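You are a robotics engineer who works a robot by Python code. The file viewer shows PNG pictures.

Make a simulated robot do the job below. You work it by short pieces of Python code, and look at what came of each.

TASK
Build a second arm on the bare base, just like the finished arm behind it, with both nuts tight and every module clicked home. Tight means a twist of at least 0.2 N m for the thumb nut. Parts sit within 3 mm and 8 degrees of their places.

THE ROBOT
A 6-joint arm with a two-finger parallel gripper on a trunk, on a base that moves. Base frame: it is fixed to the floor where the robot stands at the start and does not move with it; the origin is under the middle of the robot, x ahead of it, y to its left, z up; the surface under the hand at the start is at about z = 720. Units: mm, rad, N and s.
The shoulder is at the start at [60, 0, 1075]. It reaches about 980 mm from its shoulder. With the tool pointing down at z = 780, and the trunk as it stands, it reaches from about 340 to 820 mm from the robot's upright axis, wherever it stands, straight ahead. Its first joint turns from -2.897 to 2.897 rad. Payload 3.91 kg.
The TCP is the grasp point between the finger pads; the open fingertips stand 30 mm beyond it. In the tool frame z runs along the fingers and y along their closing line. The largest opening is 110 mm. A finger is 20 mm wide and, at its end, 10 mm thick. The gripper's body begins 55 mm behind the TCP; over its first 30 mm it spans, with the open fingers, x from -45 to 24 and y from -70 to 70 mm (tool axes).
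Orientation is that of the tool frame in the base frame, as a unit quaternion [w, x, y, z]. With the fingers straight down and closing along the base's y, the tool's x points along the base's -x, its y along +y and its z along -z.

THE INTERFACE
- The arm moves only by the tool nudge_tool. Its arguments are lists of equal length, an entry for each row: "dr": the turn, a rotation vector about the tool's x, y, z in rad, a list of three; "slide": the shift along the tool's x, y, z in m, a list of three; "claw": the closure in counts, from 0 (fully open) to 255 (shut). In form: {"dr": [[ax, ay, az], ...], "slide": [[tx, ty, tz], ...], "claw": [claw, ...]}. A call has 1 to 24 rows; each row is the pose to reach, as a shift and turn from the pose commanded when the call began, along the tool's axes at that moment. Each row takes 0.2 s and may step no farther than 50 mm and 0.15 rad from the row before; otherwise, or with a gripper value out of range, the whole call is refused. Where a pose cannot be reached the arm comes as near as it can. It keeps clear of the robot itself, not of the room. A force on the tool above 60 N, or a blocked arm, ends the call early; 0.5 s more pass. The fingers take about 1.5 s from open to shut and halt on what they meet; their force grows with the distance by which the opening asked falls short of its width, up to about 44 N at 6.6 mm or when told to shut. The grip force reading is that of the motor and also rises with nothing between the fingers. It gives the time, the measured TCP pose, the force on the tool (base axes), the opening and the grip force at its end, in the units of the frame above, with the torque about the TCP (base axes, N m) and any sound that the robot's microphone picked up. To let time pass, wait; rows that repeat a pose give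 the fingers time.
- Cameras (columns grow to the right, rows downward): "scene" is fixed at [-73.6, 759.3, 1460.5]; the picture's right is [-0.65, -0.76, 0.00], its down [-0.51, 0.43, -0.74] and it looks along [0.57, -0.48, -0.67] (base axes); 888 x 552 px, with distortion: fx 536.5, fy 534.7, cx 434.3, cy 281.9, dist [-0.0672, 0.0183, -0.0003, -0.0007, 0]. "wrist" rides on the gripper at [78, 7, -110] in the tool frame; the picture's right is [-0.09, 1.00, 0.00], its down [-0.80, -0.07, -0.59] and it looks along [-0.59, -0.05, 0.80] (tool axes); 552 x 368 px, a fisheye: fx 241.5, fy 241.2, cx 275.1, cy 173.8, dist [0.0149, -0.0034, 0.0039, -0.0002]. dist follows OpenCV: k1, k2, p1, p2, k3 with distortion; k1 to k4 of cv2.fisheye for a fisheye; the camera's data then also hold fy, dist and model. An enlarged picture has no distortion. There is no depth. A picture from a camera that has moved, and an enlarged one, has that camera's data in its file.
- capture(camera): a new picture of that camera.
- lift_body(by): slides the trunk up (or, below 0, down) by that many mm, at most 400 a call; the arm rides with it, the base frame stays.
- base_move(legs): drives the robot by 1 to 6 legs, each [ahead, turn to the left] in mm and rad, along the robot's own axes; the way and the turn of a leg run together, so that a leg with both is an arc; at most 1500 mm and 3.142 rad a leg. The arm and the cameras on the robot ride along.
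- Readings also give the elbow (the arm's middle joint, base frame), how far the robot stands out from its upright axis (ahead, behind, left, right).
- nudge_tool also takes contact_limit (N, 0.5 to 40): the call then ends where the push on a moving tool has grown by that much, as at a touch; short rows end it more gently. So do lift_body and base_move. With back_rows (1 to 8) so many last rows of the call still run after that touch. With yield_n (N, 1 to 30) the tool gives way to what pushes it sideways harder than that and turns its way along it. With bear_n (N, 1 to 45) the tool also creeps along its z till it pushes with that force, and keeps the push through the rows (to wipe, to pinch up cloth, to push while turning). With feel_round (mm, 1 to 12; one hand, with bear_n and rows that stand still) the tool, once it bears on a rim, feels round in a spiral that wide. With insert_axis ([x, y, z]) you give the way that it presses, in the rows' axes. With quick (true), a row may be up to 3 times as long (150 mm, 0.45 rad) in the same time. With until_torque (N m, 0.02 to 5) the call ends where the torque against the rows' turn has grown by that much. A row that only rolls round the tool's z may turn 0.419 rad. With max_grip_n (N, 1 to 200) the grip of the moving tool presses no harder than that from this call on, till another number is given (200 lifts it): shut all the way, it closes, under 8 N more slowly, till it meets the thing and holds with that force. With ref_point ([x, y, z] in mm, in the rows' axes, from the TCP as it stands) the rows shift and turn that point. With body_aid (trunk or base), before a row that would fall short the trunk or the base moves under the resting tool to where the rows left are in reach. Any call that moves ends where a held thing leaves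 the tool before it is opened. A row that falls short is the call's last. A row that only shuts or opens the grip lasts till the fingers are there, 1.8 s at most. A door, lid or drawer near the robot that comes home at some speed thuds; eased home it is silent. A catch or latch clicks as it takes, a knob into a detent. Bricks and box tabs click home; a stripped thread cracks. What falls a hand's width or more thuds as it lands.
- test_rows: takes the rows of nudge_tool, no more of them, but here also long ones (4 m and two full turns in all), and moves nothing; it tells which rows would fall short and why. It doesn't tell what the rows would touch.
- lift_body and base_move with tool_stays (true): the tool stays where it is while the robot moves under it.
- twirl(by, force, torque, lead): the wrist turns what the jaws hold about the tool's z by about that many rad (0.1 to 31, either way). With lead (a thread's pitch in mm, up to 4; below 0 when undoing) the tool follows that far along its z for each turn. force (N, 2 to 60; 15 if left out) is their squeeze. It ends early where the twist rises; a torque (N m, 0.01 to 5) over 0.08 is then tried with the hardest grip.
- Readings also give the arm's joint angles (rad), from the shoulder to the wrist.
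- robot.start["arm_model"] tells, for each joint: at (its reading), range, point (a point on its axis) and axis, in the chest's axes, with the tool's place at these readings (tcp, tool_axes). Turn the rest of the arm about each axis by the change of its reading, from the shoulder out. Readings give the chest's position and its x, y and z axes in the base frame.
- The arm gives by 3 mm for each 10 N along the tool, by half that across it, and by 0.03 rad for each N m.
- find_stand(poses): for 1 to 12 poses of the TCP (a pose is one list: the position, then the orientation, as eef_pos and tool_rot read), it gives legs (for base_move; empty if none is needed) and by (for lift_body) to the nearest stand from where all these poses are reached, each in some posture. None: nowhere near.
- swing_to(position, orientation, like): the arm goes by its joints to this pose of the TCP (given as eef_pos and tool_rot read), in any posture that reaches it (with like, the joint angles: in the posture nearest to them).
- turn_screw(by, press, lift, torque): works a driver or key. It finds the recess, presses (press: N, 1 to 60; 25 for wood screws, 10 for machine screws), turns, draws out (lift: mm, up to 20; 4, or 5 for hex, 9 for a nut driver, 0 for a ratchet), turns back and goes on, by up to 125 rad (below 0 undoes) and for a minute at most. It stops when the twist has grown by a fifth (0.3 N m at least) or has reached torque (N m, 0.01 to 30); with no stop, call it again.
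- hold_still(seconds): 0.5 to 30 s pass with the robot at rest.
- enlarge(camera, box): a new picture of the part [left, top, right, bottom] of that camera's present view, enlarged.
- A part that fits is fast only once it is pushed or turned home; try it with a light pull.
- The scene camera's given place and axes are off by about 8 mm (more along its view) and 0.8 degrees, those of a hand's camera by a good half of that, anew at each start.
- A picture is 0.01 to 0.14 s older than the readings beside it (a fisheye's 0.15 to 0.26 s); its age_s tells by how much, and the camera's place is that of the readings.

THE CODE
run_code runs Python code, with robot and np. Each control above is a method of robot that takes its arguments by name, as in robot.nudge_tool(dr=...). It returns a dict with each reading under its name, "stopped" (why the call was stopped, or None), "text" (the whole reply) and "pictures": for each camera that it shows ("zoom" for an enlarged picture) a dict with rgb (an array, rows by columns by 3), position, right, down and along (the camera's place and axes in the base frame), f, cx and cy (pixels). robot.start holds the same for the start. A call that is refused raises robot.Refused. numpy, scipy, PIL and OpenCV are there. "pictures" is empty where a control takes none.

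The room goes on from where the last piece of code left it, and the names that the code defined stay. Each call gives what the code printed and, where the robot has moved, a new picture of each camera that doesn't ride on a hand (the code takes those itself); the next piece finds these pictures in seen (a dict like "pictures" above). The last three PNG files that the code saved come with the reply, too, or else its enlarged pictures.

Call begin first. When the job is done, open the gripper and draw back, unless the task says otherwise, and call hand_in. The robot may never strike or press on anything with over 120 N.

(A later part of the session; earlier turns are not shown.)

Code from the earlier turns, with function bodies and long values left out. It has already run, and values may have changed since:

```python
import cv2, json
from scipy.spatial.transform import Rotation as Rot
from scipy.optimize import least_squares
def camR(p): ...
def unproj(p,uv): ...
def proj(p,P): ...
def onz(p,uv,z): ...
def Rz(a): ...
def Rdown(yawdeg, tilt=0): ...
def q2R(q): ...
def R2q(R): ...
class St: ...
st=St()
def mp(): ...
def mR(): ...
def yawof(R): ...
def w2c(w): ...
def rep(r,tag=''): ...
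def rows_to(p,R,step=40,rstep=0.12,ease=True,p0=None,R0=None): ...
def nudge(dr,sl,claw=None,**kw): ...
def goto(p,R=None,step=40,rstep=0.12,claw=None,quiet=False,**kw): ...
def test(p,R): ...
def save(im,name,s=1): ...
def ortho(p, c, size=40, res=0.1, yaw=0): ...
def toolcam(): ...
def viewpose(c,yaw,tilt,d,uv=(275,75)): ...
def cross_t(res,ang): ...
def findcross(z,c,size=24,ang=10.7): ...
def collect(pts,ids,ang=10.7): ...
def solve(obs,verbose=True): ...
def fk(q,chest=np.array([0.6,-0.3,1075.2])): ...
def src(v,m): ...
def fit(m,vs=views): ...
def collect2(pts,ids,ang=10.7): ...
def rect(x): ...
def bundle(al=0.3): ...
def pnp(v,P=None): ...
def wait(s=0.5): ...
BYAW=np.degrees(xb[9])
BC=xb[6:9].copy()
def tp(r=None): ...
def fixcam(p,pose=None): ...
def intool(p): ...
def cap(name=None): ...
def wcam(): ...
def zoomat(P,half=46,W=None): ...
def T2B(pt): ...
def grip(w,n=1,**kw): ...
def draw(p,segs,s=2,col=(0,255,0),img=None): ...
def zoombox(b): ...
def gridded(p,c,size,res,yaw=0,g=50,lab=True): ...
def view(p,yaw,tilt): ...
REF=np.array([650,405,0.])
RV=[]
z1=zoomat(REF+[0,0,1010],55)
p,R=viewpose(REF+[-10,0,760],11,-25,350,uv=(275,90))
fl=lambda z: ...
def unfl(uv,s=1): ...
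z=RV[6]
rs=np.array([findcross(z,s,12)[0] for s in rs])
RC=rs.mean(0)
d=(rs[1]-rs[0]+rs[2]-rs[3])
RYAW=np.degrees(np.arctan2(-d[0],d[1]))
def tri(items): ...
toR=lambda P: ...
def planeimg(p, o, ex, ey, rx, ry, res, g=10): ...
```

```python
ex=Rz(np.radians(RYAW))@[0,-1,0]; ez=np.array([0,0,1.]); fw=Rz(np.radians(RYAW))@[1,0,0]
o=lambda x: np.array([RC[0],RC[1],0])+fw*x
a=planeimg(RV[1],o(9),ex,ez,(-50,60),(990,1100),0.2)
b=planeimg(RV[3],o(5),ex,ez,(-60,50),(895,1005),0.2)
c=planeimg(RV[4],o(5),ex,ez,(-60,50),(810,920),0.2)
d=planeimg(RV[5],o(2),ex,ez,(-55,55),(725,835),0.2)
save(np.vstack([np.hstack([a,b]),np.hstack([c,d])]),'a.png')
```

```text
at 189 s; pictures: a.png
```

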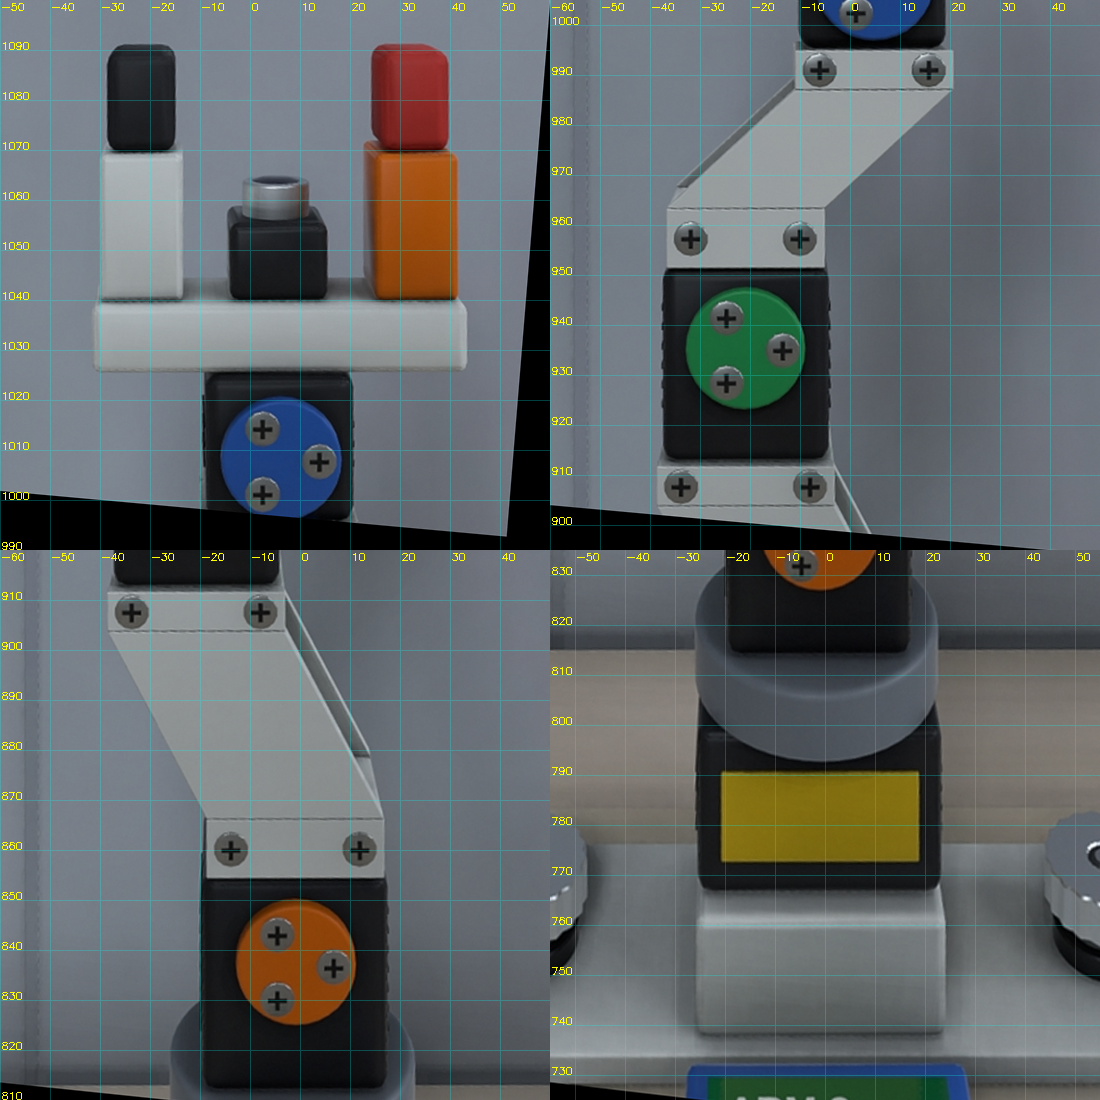

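```python
goto((450,300,980),Rdown(11,0))
PV={}
def look(name,c,yaw,tilt,d,half=36,uv=(275,75)):
    p,R=viewpose(c,yaw,tilt,d,uv); t=test(p,R); assert 'every row' in t,t
    r=goto(p,R,quiet=True); assert not r['stopped']; wait(0.6)
    return snap(name,c,half)
def snap(name,c,half=36):
    z=zoomat(c,half); PV.setdefault(name,[]).append(z); return z
def mosaic(ims,n=2):
    ims=list(ims)
    while len(ims)%n: ims.append(np.zeros_like(ims[0]))
    return np.vstack([np.hstack(ims[i:i+n]) for i in range(0,len(ims),n)])
P0=dict(nut1=(480,27,730),whitef=(548,9,740),orangef=(547,102,740),blacktip=(521,177,730),disc=(662,188,730),foot=(699,0,735),washer1=(764,144,723),washer2=(318,274,723),nut2=(285,70,730),ctrl=(391,365,730),yellow=(508,328,740),cam=(273,400,730),palm=(472,481,730),linkA=(425,568,750),linkB=(193,497,745),red=(349,577,730))
goto((520,100,950),Rdown(11,0))
look('orangef',P0['orangef'],11,-20,270,25)
for k in('whitef','blacktip','nut1'): snap(k,P0[k],25)
save(mosaic([fl(PV[k][-1]) for k in('orangef','whitef','blacktip','nut1')]),'a.png')
look('disc',P0['disc'],0,-15,280,30); snap('washer1',P0['washer1'],20)
look('foot',P0['foot'],60,-15,280,70); snap('foot',P0['foot'],35)
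save(mosaic([fl(PV['disc'][-1]),fl(PV['washer1'][-1]),fl(PV['foot'][0]),fl(PV['foot'][1])]),'b.png')
```

```text
goto t190 p [451.3 299.1 980.5] yaw 11.14 z [0.19 0.36] F [-0.1, 0.3, -0.2] T [-0.05, -0.01, 0.01] w 109.6 g 0.0 stop None joints allow a turn about the tool's z of: [2.443, -3.491]
goto t192 p [519.2  99.3 949.9] yaw 11.14 z [0.19 0.36] F [-1.4, -0.4, -0.7] T [-0.01, 0.02, 0.03] w 109.6 g 0.1 stop None joints allow a turn about the tool's z of: [2.967, -2.967]
at 200 s; pictures: scene, a.png, b.png
```

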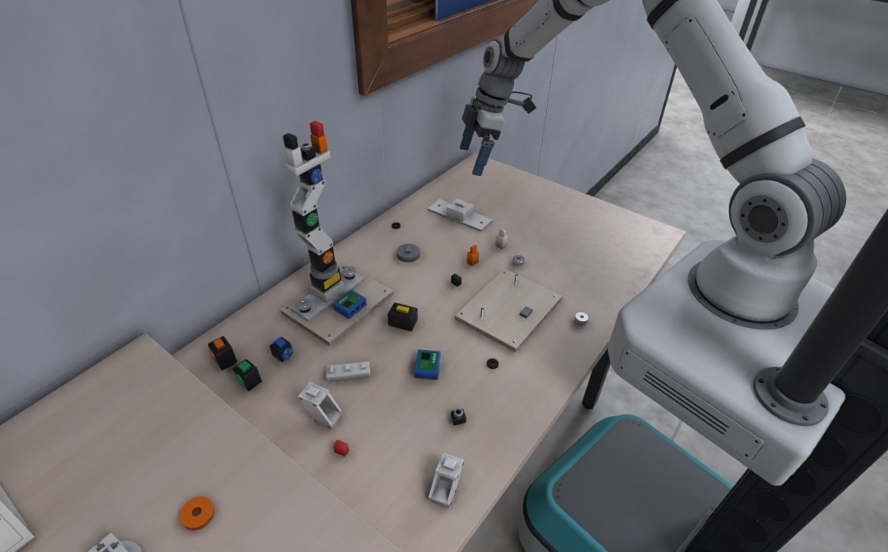

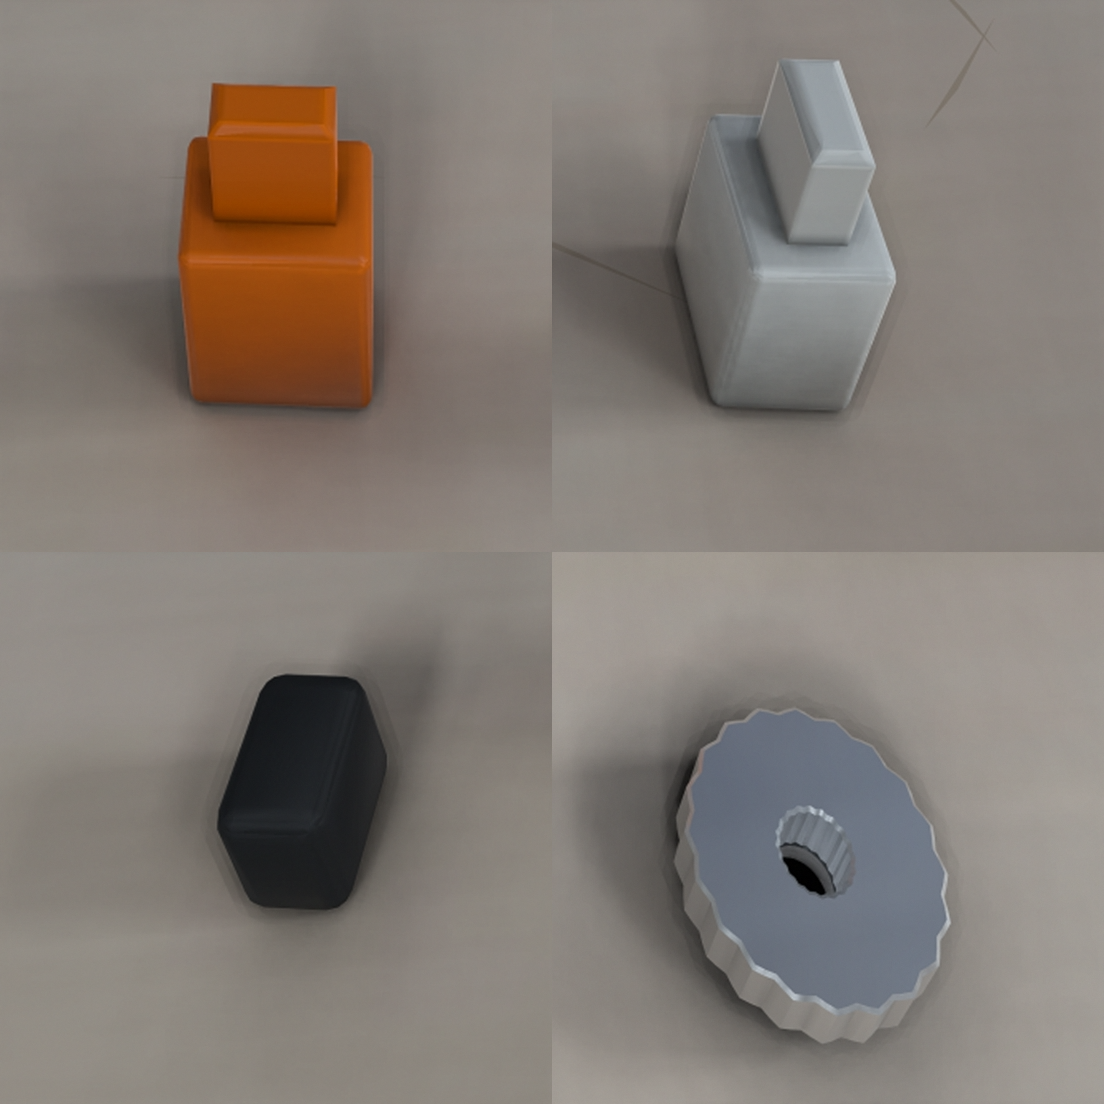

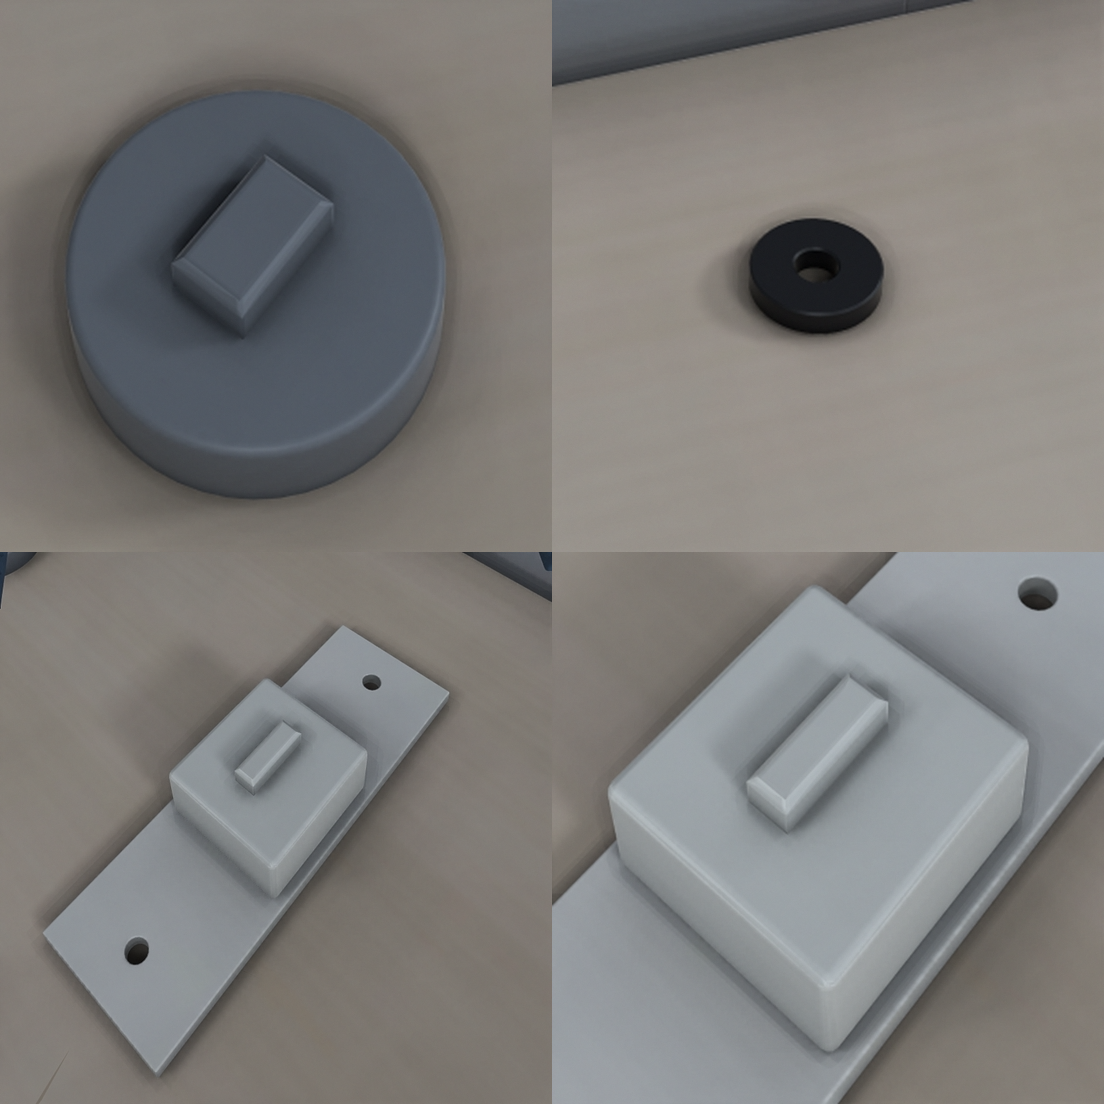

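```python
from scipy.ndimage import map_coordinates, gaussian_filter
def m_rect(c,yaw,lx,ly,z,n=14,sides=(0,1,2,3),fr=0.8):
    R=Rz(np.radians(yaw)); out=[]
    t=np.linspace(-fr/2,fr/2,n)
    for s in sides:
        if s==0: P=np.c_[0*t+lx/2,t*ly,0*t]; T=[0,1,0]
        if s==1: P=np.c_[t*lx,0*t+ly/2,0*t]; T=[1,0,0]
        if s==2: P=np.c_[0*t-lx/2,t*ly,0*t]; T=[0,1,0]
        if s==3: P=np.c_[t*lx,0*t-ly/2,0*t]; T=[1,0,0]
        out.append((P@R.T+[c[0],c[1],z],np.tile(R@T,(n,1)),np.ones(n,bool)))
    return out
def m_circ(c,r,z,n=48):
    a=np.arange(n)*2*np.pi/n
    return [(np.c_[c[0]+r*np.cos(a),c[1]+r*np.sin(a),0*a+z],np.c_[-np.sin(a),np.cos(a),0*a],np.ones(n,bool))]
def m_box(C,c,yaw,lx,ly,z0,z1,r=1.0,n=12,bottom=True,R=None,fr=0.8,top=True):
    # silhouette edges of a rounded box seen from C
    R=Rz(np.radians(yaw)) if R is None else R
    ctr=np.array([c[0],c[1],(z0+z1)/2]); h=np.array([lx,ly,z1-z0])/2-r
    Cl=R.T@(C-ctr); out=[]; t=np.linspace(-fr,fr,n)
    for ax in range(3):
        a,b=[i for i in range(3) if i!=ax]
        for sa in(-1,1):
            for sb in(-1,1):
                P=np.zeros((n,3)); P[:,ax]=t*h[ax]; P[:,a]=sa*h[a]; P[:,b]=sb*h[b]
                va=sa*Cl[a]>h[a]+r; vb=sb*Cl[b]>h[b]+r
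                T=np.zeros(3); T[ax]=1
                N=np.cross(T,Cl-P[0]); N/=np.linalg.norm(N)
                if N[a]*sa+N[b]*sb<0: N=-N
                ok=(va!=vb) and (bottom or not(b==2 and sb<0)) and (top or not(b==2 and sb>0))
                out.append(((P+r*N)@R.T+ctr,np.tile(R@T,(n,1)),np.full(n,ok)))
    return out
def m_cyl(C,c,rad,z0,z1,r=0.8,n=60,bottom=True):
    a=np.arange(n)*2*np.pi/n; U=np.c_[np.cos(a),np.sin(a),0*a]; T=np.c_[-np.sin(a),np.cos(a),0*a]; out=[]
    for z,s in((z1-r,1),(z0+r,-1)):
        P=U*(rad-r)+[c[0],c[1],z]; V=C-P; N=np.cross(T,V); N/=np.linalg.norm(N,axis=1,keepdims=True)
        N*=np.sign((N*U).sum(1)+N[:,2]*s)[:,None]
        side=(V*U).sum(1)>r; cap_=V[:,2]*s>r
        out.append((P+r*N,T,(side!=cap_)&(bottom or s>0)))
    return out
def occl(C,P,c,yaw,lx,ly,z0,z1,R=None):
    R=Rz(np.radians(yaw)) if R is None else R
    ctr=np.array([c[0],c[1],(z0+z1)/2]); h=np.array([lx,ly,z1-z0])/2
    o=R.T@(C-ctr); d=(P-C)@R; d[abs(d)<1e-9]=1e-9
    t1=(-h-o)/d; t2=(h-o)/d; tn=np.minimum(t1,t2).max(1); tf=np.maximum(t1,t2).min(1)
    return (tn<tf)&(tn<0.99)
def hide(C,segs,*box,**kw): return [(P,T,ok&~occl(C,P,*box,**kw)) for P,T,ok in segs]
def _flat(segs): return [np.concatenate([s[i] for s in segs]) for i in range(3)]
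def efit(zs,model,x0,free,ranges=(14,8,4,3),name='f.png',sig=1.0,show=True,crop=True,pr=True):
    x=dict(x0); free=free.split() if isinstance(free,str) else free
    G=[gaussian_filter(np.sqrt(z['rgb'].astype(np.float32)),(sig,sig,0)) for z in zs]
    for rg in ranges:
        for it in range(2):
            M=[]
            for z,g in zip(zs,G):
                P,T,ok=_flat(model(x,z['position'])); uv=proj(z,P); t=proj(z,P+T*0.1)-uv
                t/=np.linalg.norm(t,axis=1,keepdims=True)+1e-12; nrm=np.c_[-t[:,1],t[:,0]]
                H,W_=g.shape[:2]; ok=ok&(uv[:,0]>rg+3)&(uv[:,0]<W_-rg-3)&(uv[:,1]>rg+3)&(uv[:,1]<H-rg-3)
                s=np.arange(-rg-1,rg+1.01,0.25); prof=0
                for k in(-3,-1.5,0,1.5,3):
                    Q=uv[:,None,:]+k*t[:,None,:]+s[None,:,None]*nrm[:,None,:]
                    prof=prof+np.stack([map_coordinates(g[...,ch],[Q[...,1],Q[...,0]],order=1,mode='nearest') for ch in range(3)],-1)/5
                gr=np.linalg.norm(prof[:,8:]-prof[:,:-8],axis=2); ss=s[4:-4]
                j=(gr*np.exp(-0.5*(ss/(rg*0.9))**2)).argmax(1); w=np.clip(gr[np.arange(len(j)),j]/0.6,0,1)*ok
                M.append((uv+ss[j][:,None]*nrm,nrm,w))
            def res(v):
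                y=dict(x); y.update(zip(free,v)); out=[]
                for z,(q,nrm,w) in zip(zs,M):
                    P,_,ok=_flat(model(y,z['position'])); out.append(np.clip(((proj(z,P)-q)*nrm).sum(1),-40,40)*w)
                return np.r_[np.concatenate(out),(np.array(v)-[x0[k] for k in free])*0.05]
            s_=least_squares(res,[x[k] for k in free],loss='cauchy',f_scale=max(0.7,rg/5),diff_step=None)
            x.update(zip(free,map(float,s_.x)))
    r=s_.fun[:-len(free)]; w=np.concatenate([m[2] for m in M])
    if pr: print({k:round(v,2) for k,v in x.items()},'med px %.2f'%np.median(abs(r[w>0.3])),'n',(w>0.3).sum())
    if show: overlay(zs,model,x,name,crop)
    return x
def overlay(zs,model,x,name='f.png',crop=True):
    ims=[]
    for z in zs:
        P,T,ok=_flat(model(x,z['position'])); uv=proj(z,P[ok]); H,W_=z['rgb'].shape[:2]
        if crop:
            lo=np.maximum(uv.min(0)-25,0); hi=np.minimum(uv.max(0)+25,[W_,H]); c=(lo+hi)/2; s=552/max(hi-lo)
        else: c=np.array([W_,H])/2; s=552/max(W_,H)
        A=np.array([[s,0,276-s*c[0]],[0,s,276-s*c[1]]])
        im=cv2.warpAffine(z['rgb'],A,(552,552),flags=cv2.INTER_CUBIC)
        im=(255*(im/255.)**0.75).astype(np.uint8)
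        for q in uv@A[:,:2].T+A[:,2]: cv2.circle(im,(int(q[0]*16),int(q[1]*16)),16,(0,255,0),-1,cv2.LINE_AA,4)
        ims.append(im[::-1,::-1])
    save(mosaic(ims,2 if len(ims)>1 else 1),name)
look('foot',P0['foot'],103,13,260,75); snap('foot',P0['foot'],35)
look('foot',P0['foot'],-77,0,260,75); snap('foot',P0['foot'],35)
def foot_m(x,C):
    c=(x['x'],x['y']); u=Rz(np.radians(x['yaw']))[:2,1]
    blk=(c,x['yaw'],x['bx'],x['by'],x['zp'],x['zb'])
    s=hide(C,m_box(C,c,x['yaw'],x['px'],x['py'],x['z0'],x['zp'],0.3,n=24,bottom=False),*blk)
    s+=m_circ(np.array(c)+u*x['h'],x['hr'],x['zp'],24)+m_circ(np.array(c)-u*x['h'],x['hr'],x['zp'],24)
    s+=m_box(C,*blk,r=2,bottom=False)
    return s
xf=efit([PV['foot'][i] for i in(0,2,4)],foot_m,dict(x=699,y=0,yaw=104,px=52,py=155,z0=720,zp=725,zb=752,bx=44,by=49,h=61.5,hr=3.6),'x y yaw px py zp zb bx by h hr')
```

```text
{'x': 699.55, 'y': -0.06, 'yaw': 103.97, 'px': 50.46, 'py': 156.31, 'z0': 720, 'zp': 724.33, 'zb': 749.21, 'bx': 45.83, 'by': 49.72, 'h': 62.22, 'hr': 3.51} med px 0.50 n 581
at 210 s; pictures: scene, f.png
```

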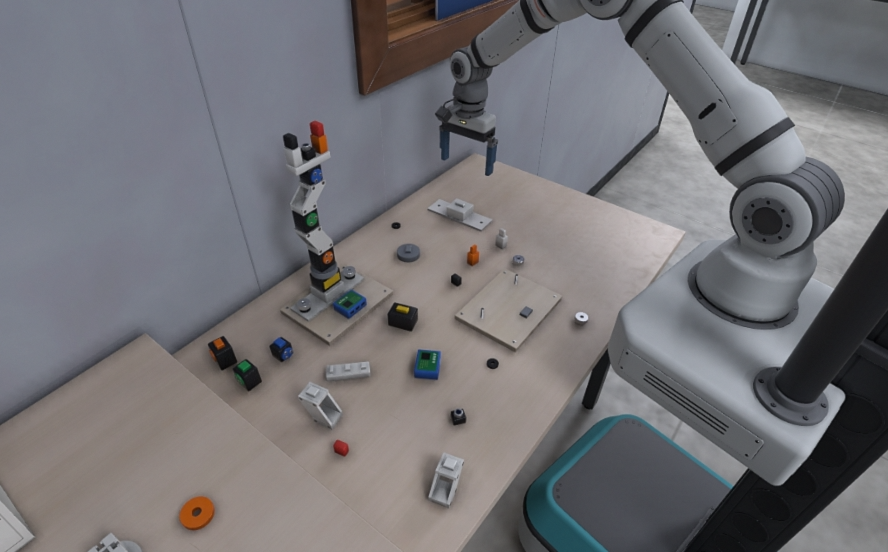

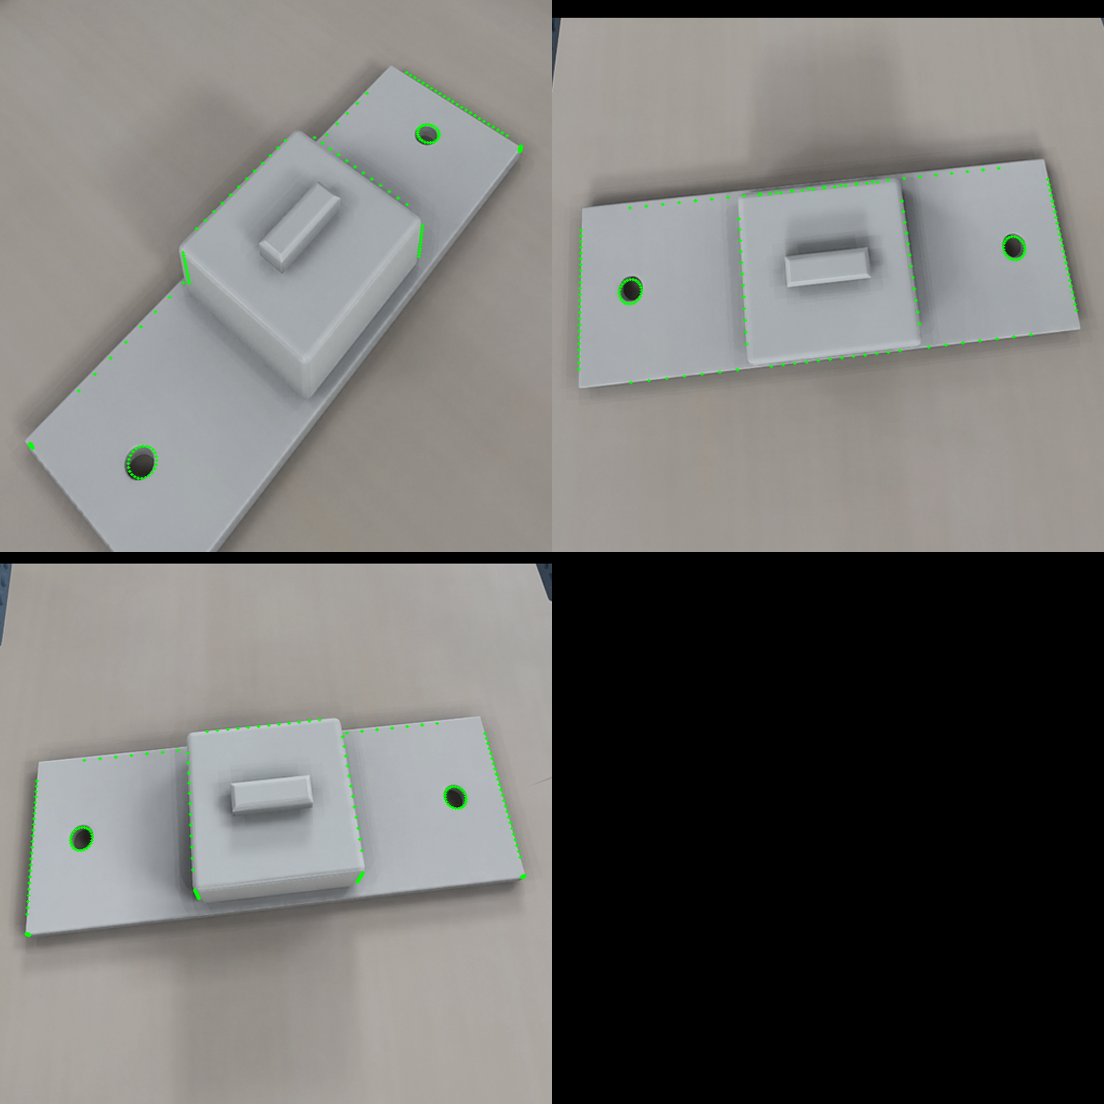

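```python
def resync():
    st.p,st.R=tp()
_nudge0=nudge
def nudge(dr,sl,claw=None,**kw):
    if claw is None: claw=st.claw
    cl=[int(claw)]*len(dr) if np.isscalar(claw) else [int(c) for c in claw]
    r=robot.nudge_tool(dr=dr,slide=sl,claw=cl,**kw)
    st.claw=cl[-1]; st.last=r
    if r['stopped'] or any(k in kw for k in('bear_n','yield_n','body_aid')):
        resync()
    else:
        st.p=st.p+st.R@np.array(sl[-1])*1000; st.R=st.R@Rot.from_rotvec(dr[-1]).as_matrix()
    return r
def rep(r,tag=''):
    p,R=tp(r)
    extra=[l for l in r['text'].split('\n') if not any(l.startswith(s) for s in('clock','eef_pos','tool_rot','force:','wrist_torque','width','grip_force','joint angles','elbow','trunk travel','robot x','stands out','chest','joints allow'))]
    print(tag,'t%.0f'%r['clock'],'p',p,'yaw %.2f'%yawof(R),'z',np.round(np.degrees(R[:2,2]),2),'F',r['force'],'T',r['wrist_torque'],'w',r['width'],'g',r['grip_force'],'stop',r['stopped'],' | '.join(extra))
goto((610,50,850),Rdown(0),claw=w2c(20),quiet=True)
goto((610,50,760)); wait(0.5)
r=goto((610,50,745),step=1,contact_limit=3); rep(wait(0.5),'touch')
goto(st.p+[0,0,5]); rep(wait(0.5)); print(st.p)
```

```text
goto t215 p [609.84  51.7  760.11] yaw 0.08 z [0.07 0.08] F [0.3, 0.4, 0.0] T [0.01, 0.0, -0.02] w 20.1 g 0.0 stop None 
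goto t218 p [609.1   50.36 748.73] yaw 0.13 z [-0.04  0.05] F [-1.4, -0.1, 0.1] T [0.02, -0.01, -0.04] w 20.1 g 0.1 stop stopped in row 15: the force on the tool changed by as much as was asked; the commanded pose now lies on the row's line, as far along as the tool got stopped in row 15: the force on the tool changed by as much as was asked; the commanded pose now lies on the row's line, as far along as the tool got
touch t219 p [609.1   50.36 748.73] yaw 0.13 z [-0.04  0.05] F [-1.1, 0.4, 0.6] T [0.0, 0.02, 0.03] w 20.1 g 0.1 stop None mean force: [-0.61, -0.16, 0.93]
goto t220 p [610.08  50.54 754.26] yaw 0.14 z [0.14 0.09] F [-0.3, 0.2, -0.2] T [0.04, 0.03, 0.01] w 19.6 g 0.0 stop None 
 t220 p [610.19  50.54 754.08] yaw 0.14 z [0.12 0.09] F [0.4, 0.1, -0.7] T [0.04, -0.01, 0.01] w 19.6 g 0.1 stop None mean force: [0.07, -0.13, 0.25]
[609.1   50.36 753.73]
at 220 s; pictures: scene
```

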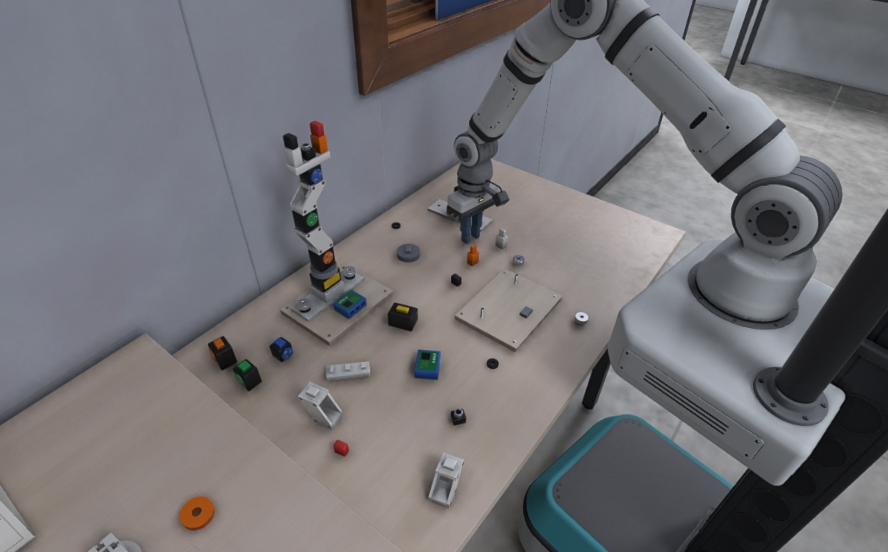

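```python
TZ=718.7
def B2W(x,y,z): return Rz(np.radians(BYAW))@np.array([x,y,0.])+[BC[0],BC[1],z]
def W2B(P): return Rz(np.radians(BYAW)).T@(np.array(P)-[BC[0],BC[1],0])
def settle(p,R,tol=0.25,rtol=0.2,n=5,verbose=True,g=0.8):
    p=np.array(p,float)
    for i in range(n+1):
        P,Q=tp(); e=p-P; rv=Rot.from_matrix(R@Q.T).as_rotvec()
        if verbose>1: print(' err',e,np.degrees(rv))
        if (np.linalg.norm(e[:2])<tol and abs(e[2])<2*tol and np.degrees(np.linalg.norm(rv))<rtol) or i==n: break
        r=goto(st.p+g*e,Rot.from_rotvec(g*rv).as_matrix()@st.R,quiet=True)
        if r['stopped']: break
        wait(0.5)
    if verbose: print('settled',i,e,np.degrees(rv))
goto(st.p+[0,0,100],quiet=True)
goto(B2W(10,0,850),Rdown(BYAW),quiet=True)
goto(B2W(10,0,770),quiet=True); wait(0.5)
settle(B2W(10,0,770),Rdown(BYAW),verbose=2)
r=goto(st.p-[0,0,14],step=1,contact_limit=3); rep(wait(0.5),'touch')
goto(st.p+[0,0,90],claw=0)
ST=[B2W(21,61.5,757),B2W(21,-61.5,757)]; TAB=B2W(-38,0,737)
for yaw,tilt in[(BYAW,0),(BYAW+90,10),(BYAW+180,0),(BYAW-70,15)]:
    look('board',B2W(0,0,740),yaw,tilt,250,85,uv=(275,70))
    snap('s0',ST[0],20); snap('s1',ST[1],20); snap('btab',TAB,25)
save(mosaic([fl(z) for z in PV['s0']+PV['s1']+PV['btab']],4),'a.png',0.6)
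```

```text
err [-0.51 -1.08 -0.14] [-0.24  0.05  0.29]
 err [-1.83 -0.36 -0.24] [ 0.07 -0.13 -0.21]
 err [ 0.55  0.63 -0.14] [ 0.15 -0.29 -0.27]
 err [ 1.04 -0.29 -0.27] [0.04 0.48 0.26]
 err [-1.19 -0.08 -0.08] [-0.31  0.21  0.18]
 err [0.82 0.43 0.28] [ 0.15 -0.29 -0.27]
settled 5 [0.82 0.43 0.28] [ 0.15 -0.29 -0.27]
goto t234 p [405.78 150.5  760.82] yaw 11.23 z [-0.4  -0.18] F [-0.3, 0.1, 0.9] T [0.02, -0.02, 0.0] w 19.6 g 0.0 stop stopped in row 12: the force on the tool changed by as much as was asked; the commanded pose now lies on the row's line, as far along as the tool got stopped in row 12: the force on the tool changed by as much as was asked; the commanded pose now lies on the row's line, as far along as the tool got
touch t234 p [406.57 149.7  760.81] yaw 11.23 z [-0.3  -0.11] F [-1.0, 1.0, 1.5] T [0.05, 0.01, -0.01] w 20.0 g 0.2 stop None mean force: [-0.25, 0.03, 0.48]
goto t236 p [405.62 149.66 850.91] yaw 11.18 z [-0.14 -0.06] F [-0.2, 0.5, 0.1] T [0.01, 0.0, 0.0] w 109.9 g 0.0 stop None 
Traceback (most recent call last):
  File "code24", line 23, in <module>
    look('board',B2W(0,0,740),yaw,tilt,250,85,uv=(275,70))
    ~~~~^^^^^^^^^^^^^^^^^^^^^^^^^^^^^^^^^^^^^^^^^^^^^^^^^^
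  File "code21", line 5, in look
    p,R=viewpose(c,yaw,tilt,d,uv); t=test(p,R); assert 'every row' in t,t
                                                       ^^^^^^^^^^^^^^^^
AssertionError: would fall short: row 1 (row 1: joint 6 at its end (1 is at the shoulder); short by 72.0 mm and 1.798 rad; another posture of the arm reaches the last pose; with body_aid the robot looks for a place from which the rows are in reach)
at 245 s; pictures: scene, 603_zoom.png, 604_zoom.png, 605_zoom.png
```

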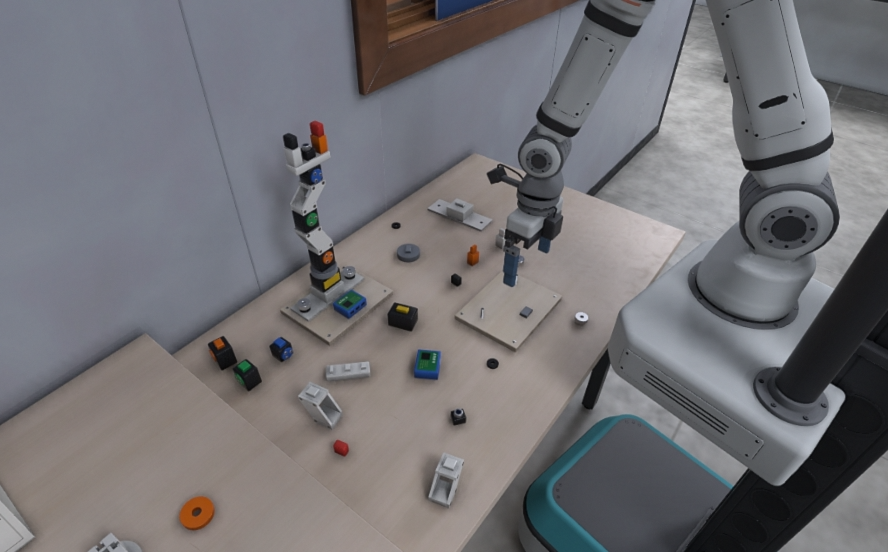

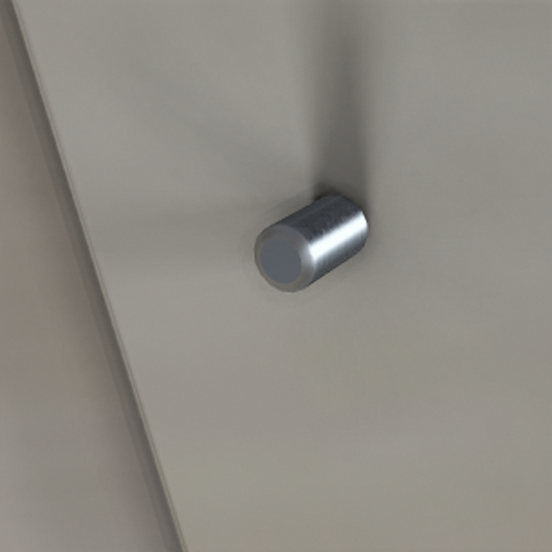

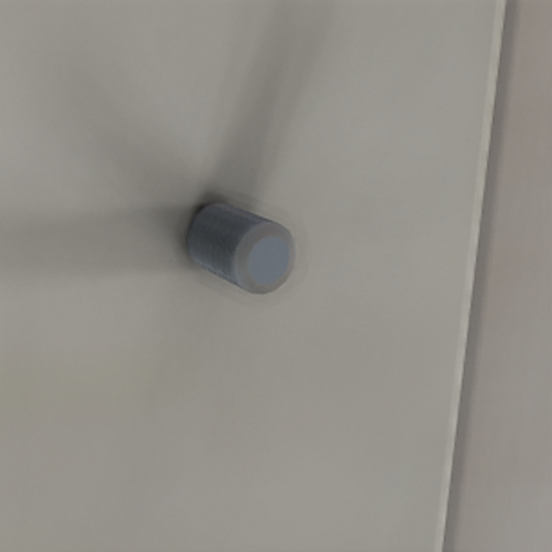

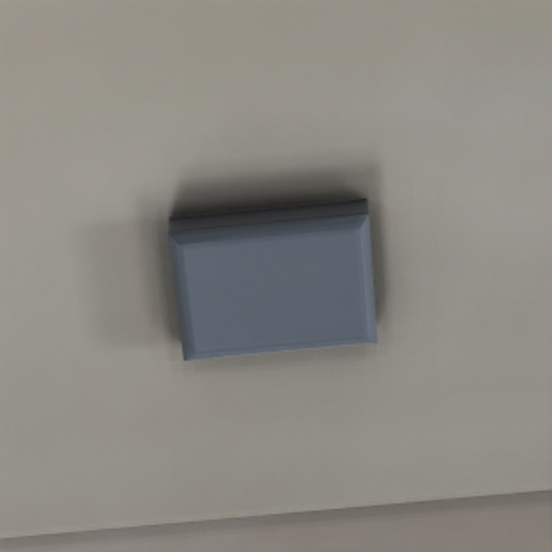

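```python
BZ=730.8
def curyaw():
    q=st.last['joint angles']; A=np.array(st.last['chest axes']); h=np.arctan2(A[0][1],A[0][0])
    approx=np.degrees(h-q[0]-q[6]); y=yawof(st.R)
    return y+360*np.round((approx-y)/360)
def yawrange(p):
    A=np.array(st.last['chest axes']); c=np.array(st.last['chest position'])+60*A[0]
    az=np.degrees(np.arctan2(p[1]-c[1],p[0]-c[0])); return az-168,az+168
def gy(p,yaw,tilt=0,**kw):
    p=np.array(p,float); lo,hi=yawrange(p); assert lo<=yaw<=hi,(yaw,lo,hi)
    y0=curyaw()
    if abs(yaw-y0)>150:
        r=goto((st.p+p)/2,Rdown((yaw+y0)/2,0),**dict(kw,quiet=True))
        if r['stopped']: return r
    t=test(p,Rdown(yaw,tilt)); assert 'every row' in t,t
    return goto(p,Rdown(yaw,tilt),**kw)
def look(name,c,yaw,tilt,d,half=36,uv=(275,75)):
    p,R=viewpose(c,yaw,tilt,d,uv)
    r=gy(p,yaw,tilt,quiet=True); assert not r['stopped']; wait(0.6)
    return snap(name,c,half)
gy(B2W(0,0,860),BYAW); wait(0.6)
def err():
    P,Q=tp(); return np.r_[P-st.p,np.degrees(Rot.from_matrix(Q@st.R.T).as_rotvec())]
print(err(),st.last['joint angles'])
for d in [(0,0,0),(0,0,0),(.05,0,0),(.05,0,0),(.3,0,0),(.3,0,0),(.3,0,0),(.3,0,0),(-.3,0,0),(-.3,0,0),(0,0,-1),(0,0,-1),(0,0,-1),(0,0,-1),(0,0,-5),(0,0,-5),(0,0,-5)]:
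    goto(st.p+d,quiet=True); e0=err(); wait(0.5); print(d,e0,err(),st.last['joint angles'])
```

```text
goto t252 p [397.93 147.72 859.7 ] yaw 10.63 z [0.05 0.21] F [-0.4, -0.1, -0.9] T [-0.01, 0.01, -0.03] w 109.9 g 0.1 stop None 
[ 0.73 -0.42  0.13  0.3  -0.2  -0.27] [-0.41, 0.496, 0.0, 2.347, 0.012, 0.293, 0.213]
(0, 0, 0) [ 0.78 -0.5   0.15  0.28 -0.22 -0.16] [ 0.78 -0.5   0.15  0.28 -0.22 -0.16] [-0.41, 0.496, 0.0, 2.347, 0.01, 0.293, 0.213]
(0, 0, 0) [ 0.78 -0.5   0.15  0.28 -0.22 -0.16] [ 0.78 -0.5   0.15  0.28 -0.22 -0.16] [-0.41, 0.496, 0.0, 2.347, 0.01, 0.293, 0.213]
(0.05, 0, 0) [ 0.73 -0.5   0.15  0.28 -0.22 -0.16] [ 0.73 -0.5   0.15  0.28 -0.22 -0.16] [-0.41, 0.496, 0.0, 2.347, 0.01, 0.293, 0.213]
(0.05, 0, 0) [ 0.68 -0.5   0.15  0.28 -0.22 -0.16] [ 0.68 -0.5   0.15  0.28 -0.22 -0.16] [-0.41, 0.496, 0.0, 2.347, 0.01, 0.293, 0.213]
(0.3, 0, 0) [ 1.01 -0.94 -0.12  0.31 -0.2  -0.16] [ 0.93 -0.96 -0.09  0.3  -0.21 -0.16] [-0.408, 0.497, 0.0, 2.346, 0.012, 0.293, 0.209]
(0.3, 0, 0) [ 0.63 -0.94 -0.08  0.31 -0.21 -0.16] [ 0.63 -0.94 -0.08  0.31 -0.21 -0.16] [-0.408, 0.497, 0.0, 2.346, 0.012, 0.293, 0.209]
(0.3, 0, 0) [ 0.33 -0.94 -0.08  0.31 -0.21 -0.16] [ 0.33 -0.94 -0.08  0.31 -0.21 -0.16] [-0.408, 0.497, 0.0, 2.346, 0.012, 0.293, 0.209]
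(0.3, 0, 0) [ 0.03 -0.94 -0.08  0.31 -0.21 -0.16] [ 0.03 -0.94 -0.08  0.31 -0.21 -0.16] [-0.408, 0.497, 0.0, 2.346, 0.012, 0.293, 0.209]
(-0.3, 0, 0) [ 0.33 -0.94 -0.08  0.31 -0.21 -0.16] [ 0.33 -0.94 -0.08  0.31 -0.21 -0.16] [-0.408, 0.497, 0.0, 2.346, 0.012, 0.293, 0.209]
(-0.3, 0, 0) [ 0.63 -0.94 -0.08  0.31 -0.21 -0.16] [ 0.63 -0.94 -0.08  0.31 -0.21 -0.16] [-0.408, 0.497, 0.0, 2.346, 0.012, 0.293, 0.209]
(0, 0, -1) [ 0.63 -0.94  0.92  0.31 -0.21 -0.16] [ 0.63 -0.94  0.92  0.31 -0.21 -0.16] [-0.408, 0.497, 0.0, 2.346, 0.012, 0.293, 0.209]
(0, 0, -1) [ 0.39 -1.06 -0.29  0.28 -0.15 -0.16] [ 0.39 -1.06 -0.29  0.28 -0.15 -0.16] [-0.408, 0.503, 0.0, 2.346, 0.012, 0.288, 0.209]
(0, 0, -1) [ 1.64 -0.48 -0.16  0.34 -0.31 -0.16] [ 1.18 -0.72 -0.11  0.31 -0.21 -0.16] [-0.408, 0.506, 0.0, 2.344, 0.012, 0.286, 0.209]
(0, 0, -1) [ 1.03 -0.75 -0.65  0.27 -0.15 -0.16] [ 0.95 -0.83 -0.59  0.28 -0.16 -0.16] [-0.408, 0.51, 0.0, 2.344, 0.012, 0.283, 0.209]
(0, 0, -5) [ 0.73 -1.04 -1.17  0.25 -0.1  -0.16] [ 0.76 -0.97 -0.78  0.27 -0.16 -0.16] [-0.408, 0.524, 0.0, 2.344, 0.012, 0.269, 0.209]
(0, 0, -5) [ 1.36 -0.71  0.18  0.29 -0.21 -0.16] [ 0.08 -1.18 -0.94  0.24 -0.05 -0.27] [-0.408, 0.538, 0.0, 2.344, 0.014, 0.257, 0.209]
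(0, 0, -5) [ 0.85 -0.92 -0.89  0.28 -0.15 -0.22] [ 0.77 -0.9  -0.84  0.28 -0.16 -0.22] [-0.408, 0.552, 0.0, 2.342, 0.014, 0.243, 0.208]
at 268 s; pictures: scene
```

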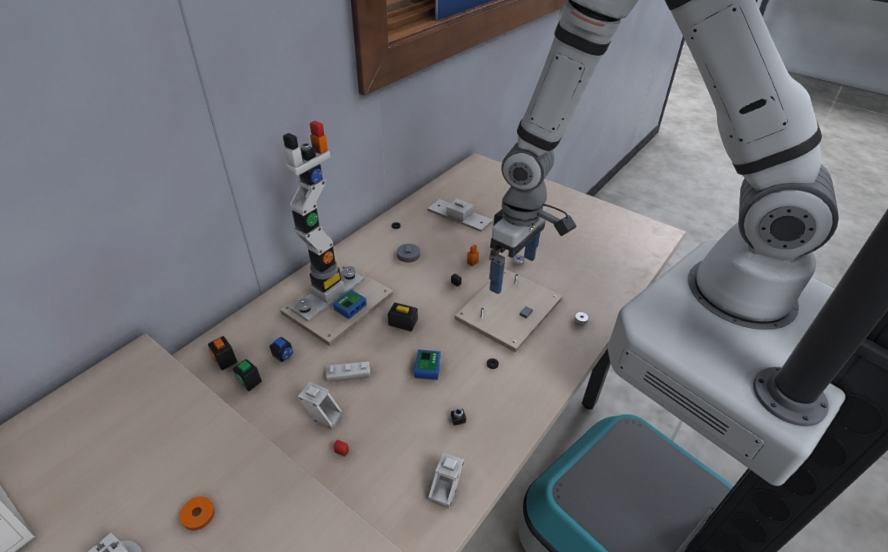

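```python
look('board',B2W(0,0,740),BYAW-70,15,250,85,uv=(275,70))
snap('s0',ST[0],20); snap('s1',ST[1],20); snap('btab',TAB,25)
def stud_m(x,C):
    c=(x['x'],x['y']); s=m_circ(c,x['r0'],x['z'],24)
    v=C[:2]-np.array(c); 
    if np.linalg.norm(v)>30:
        v/=np.linalg.norm(v); n=np.array([-v[1],v[0]]); zz=np.linspace(x['z']-18,x['z']-3,12)
    else: n=np.array([1,0]); zz=np.linspace(x['z']-18,x['z']-3,12)
    ok=np.full(12,np.linalg.norm(C[:2]-np.array(c))>30)
    for sg in(-1,1): s.append((np.c_[0*zz+c[0]+sg*n[0]*x['r'],0*zz+c[1]+sg*n[1]*x['r'],zz],np.tile([0,0,1.],(12,1)),ok))
    return s
def tab_m(x,C,ch=1.2):
    c=(x['x'],x['y']); ch=x.get('ch',ch)
    return m_box(C,c,x['yaw'],x['lx'],x['ly'],x['z']-x['h'],x['z']-ch,0.0,bottom=False)
xs0=efit(PV['s0'],stud_m,dict(x=ST[0][0],y=ST[0][1],z=756,r0=2,r=3),'x y z r0 r',name='a.png',ranges=(8,5,3))
xs1=efit(PV['s1'],stud_m,dict(x=ST[1][0],y=ST[1][1],z=756,r0=2,r=3),'x y z r0 r',name='b.png',ranges=(8,5,3))
print(W2B([xs0['x'],xs0['y'],xs0['z']]),W2B([xs1['x'],xs1['y'],xs1['z']]))
save(mosaic([gridded(z,B2W(-38,0,737),40,0.075,BYAW,5) for z in PV['btab']]),'c.png')
```

```text
{'x': 407.21, 'y': 213.38, 'z': 755.31, 'r0': 2.58, 'r': 2.37} med px 0.57 n 153
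{'x': 430.04, 'y': 93.0, 'z': 759.29, 'r0': 2.04, 'r': 2.91} med px 0.32 n 114
[ 21.75  61.92 755.31] [ 21.38 -60.6  759.29]
at 272 s; pictures: scene, a.png, b.png, c.png
```

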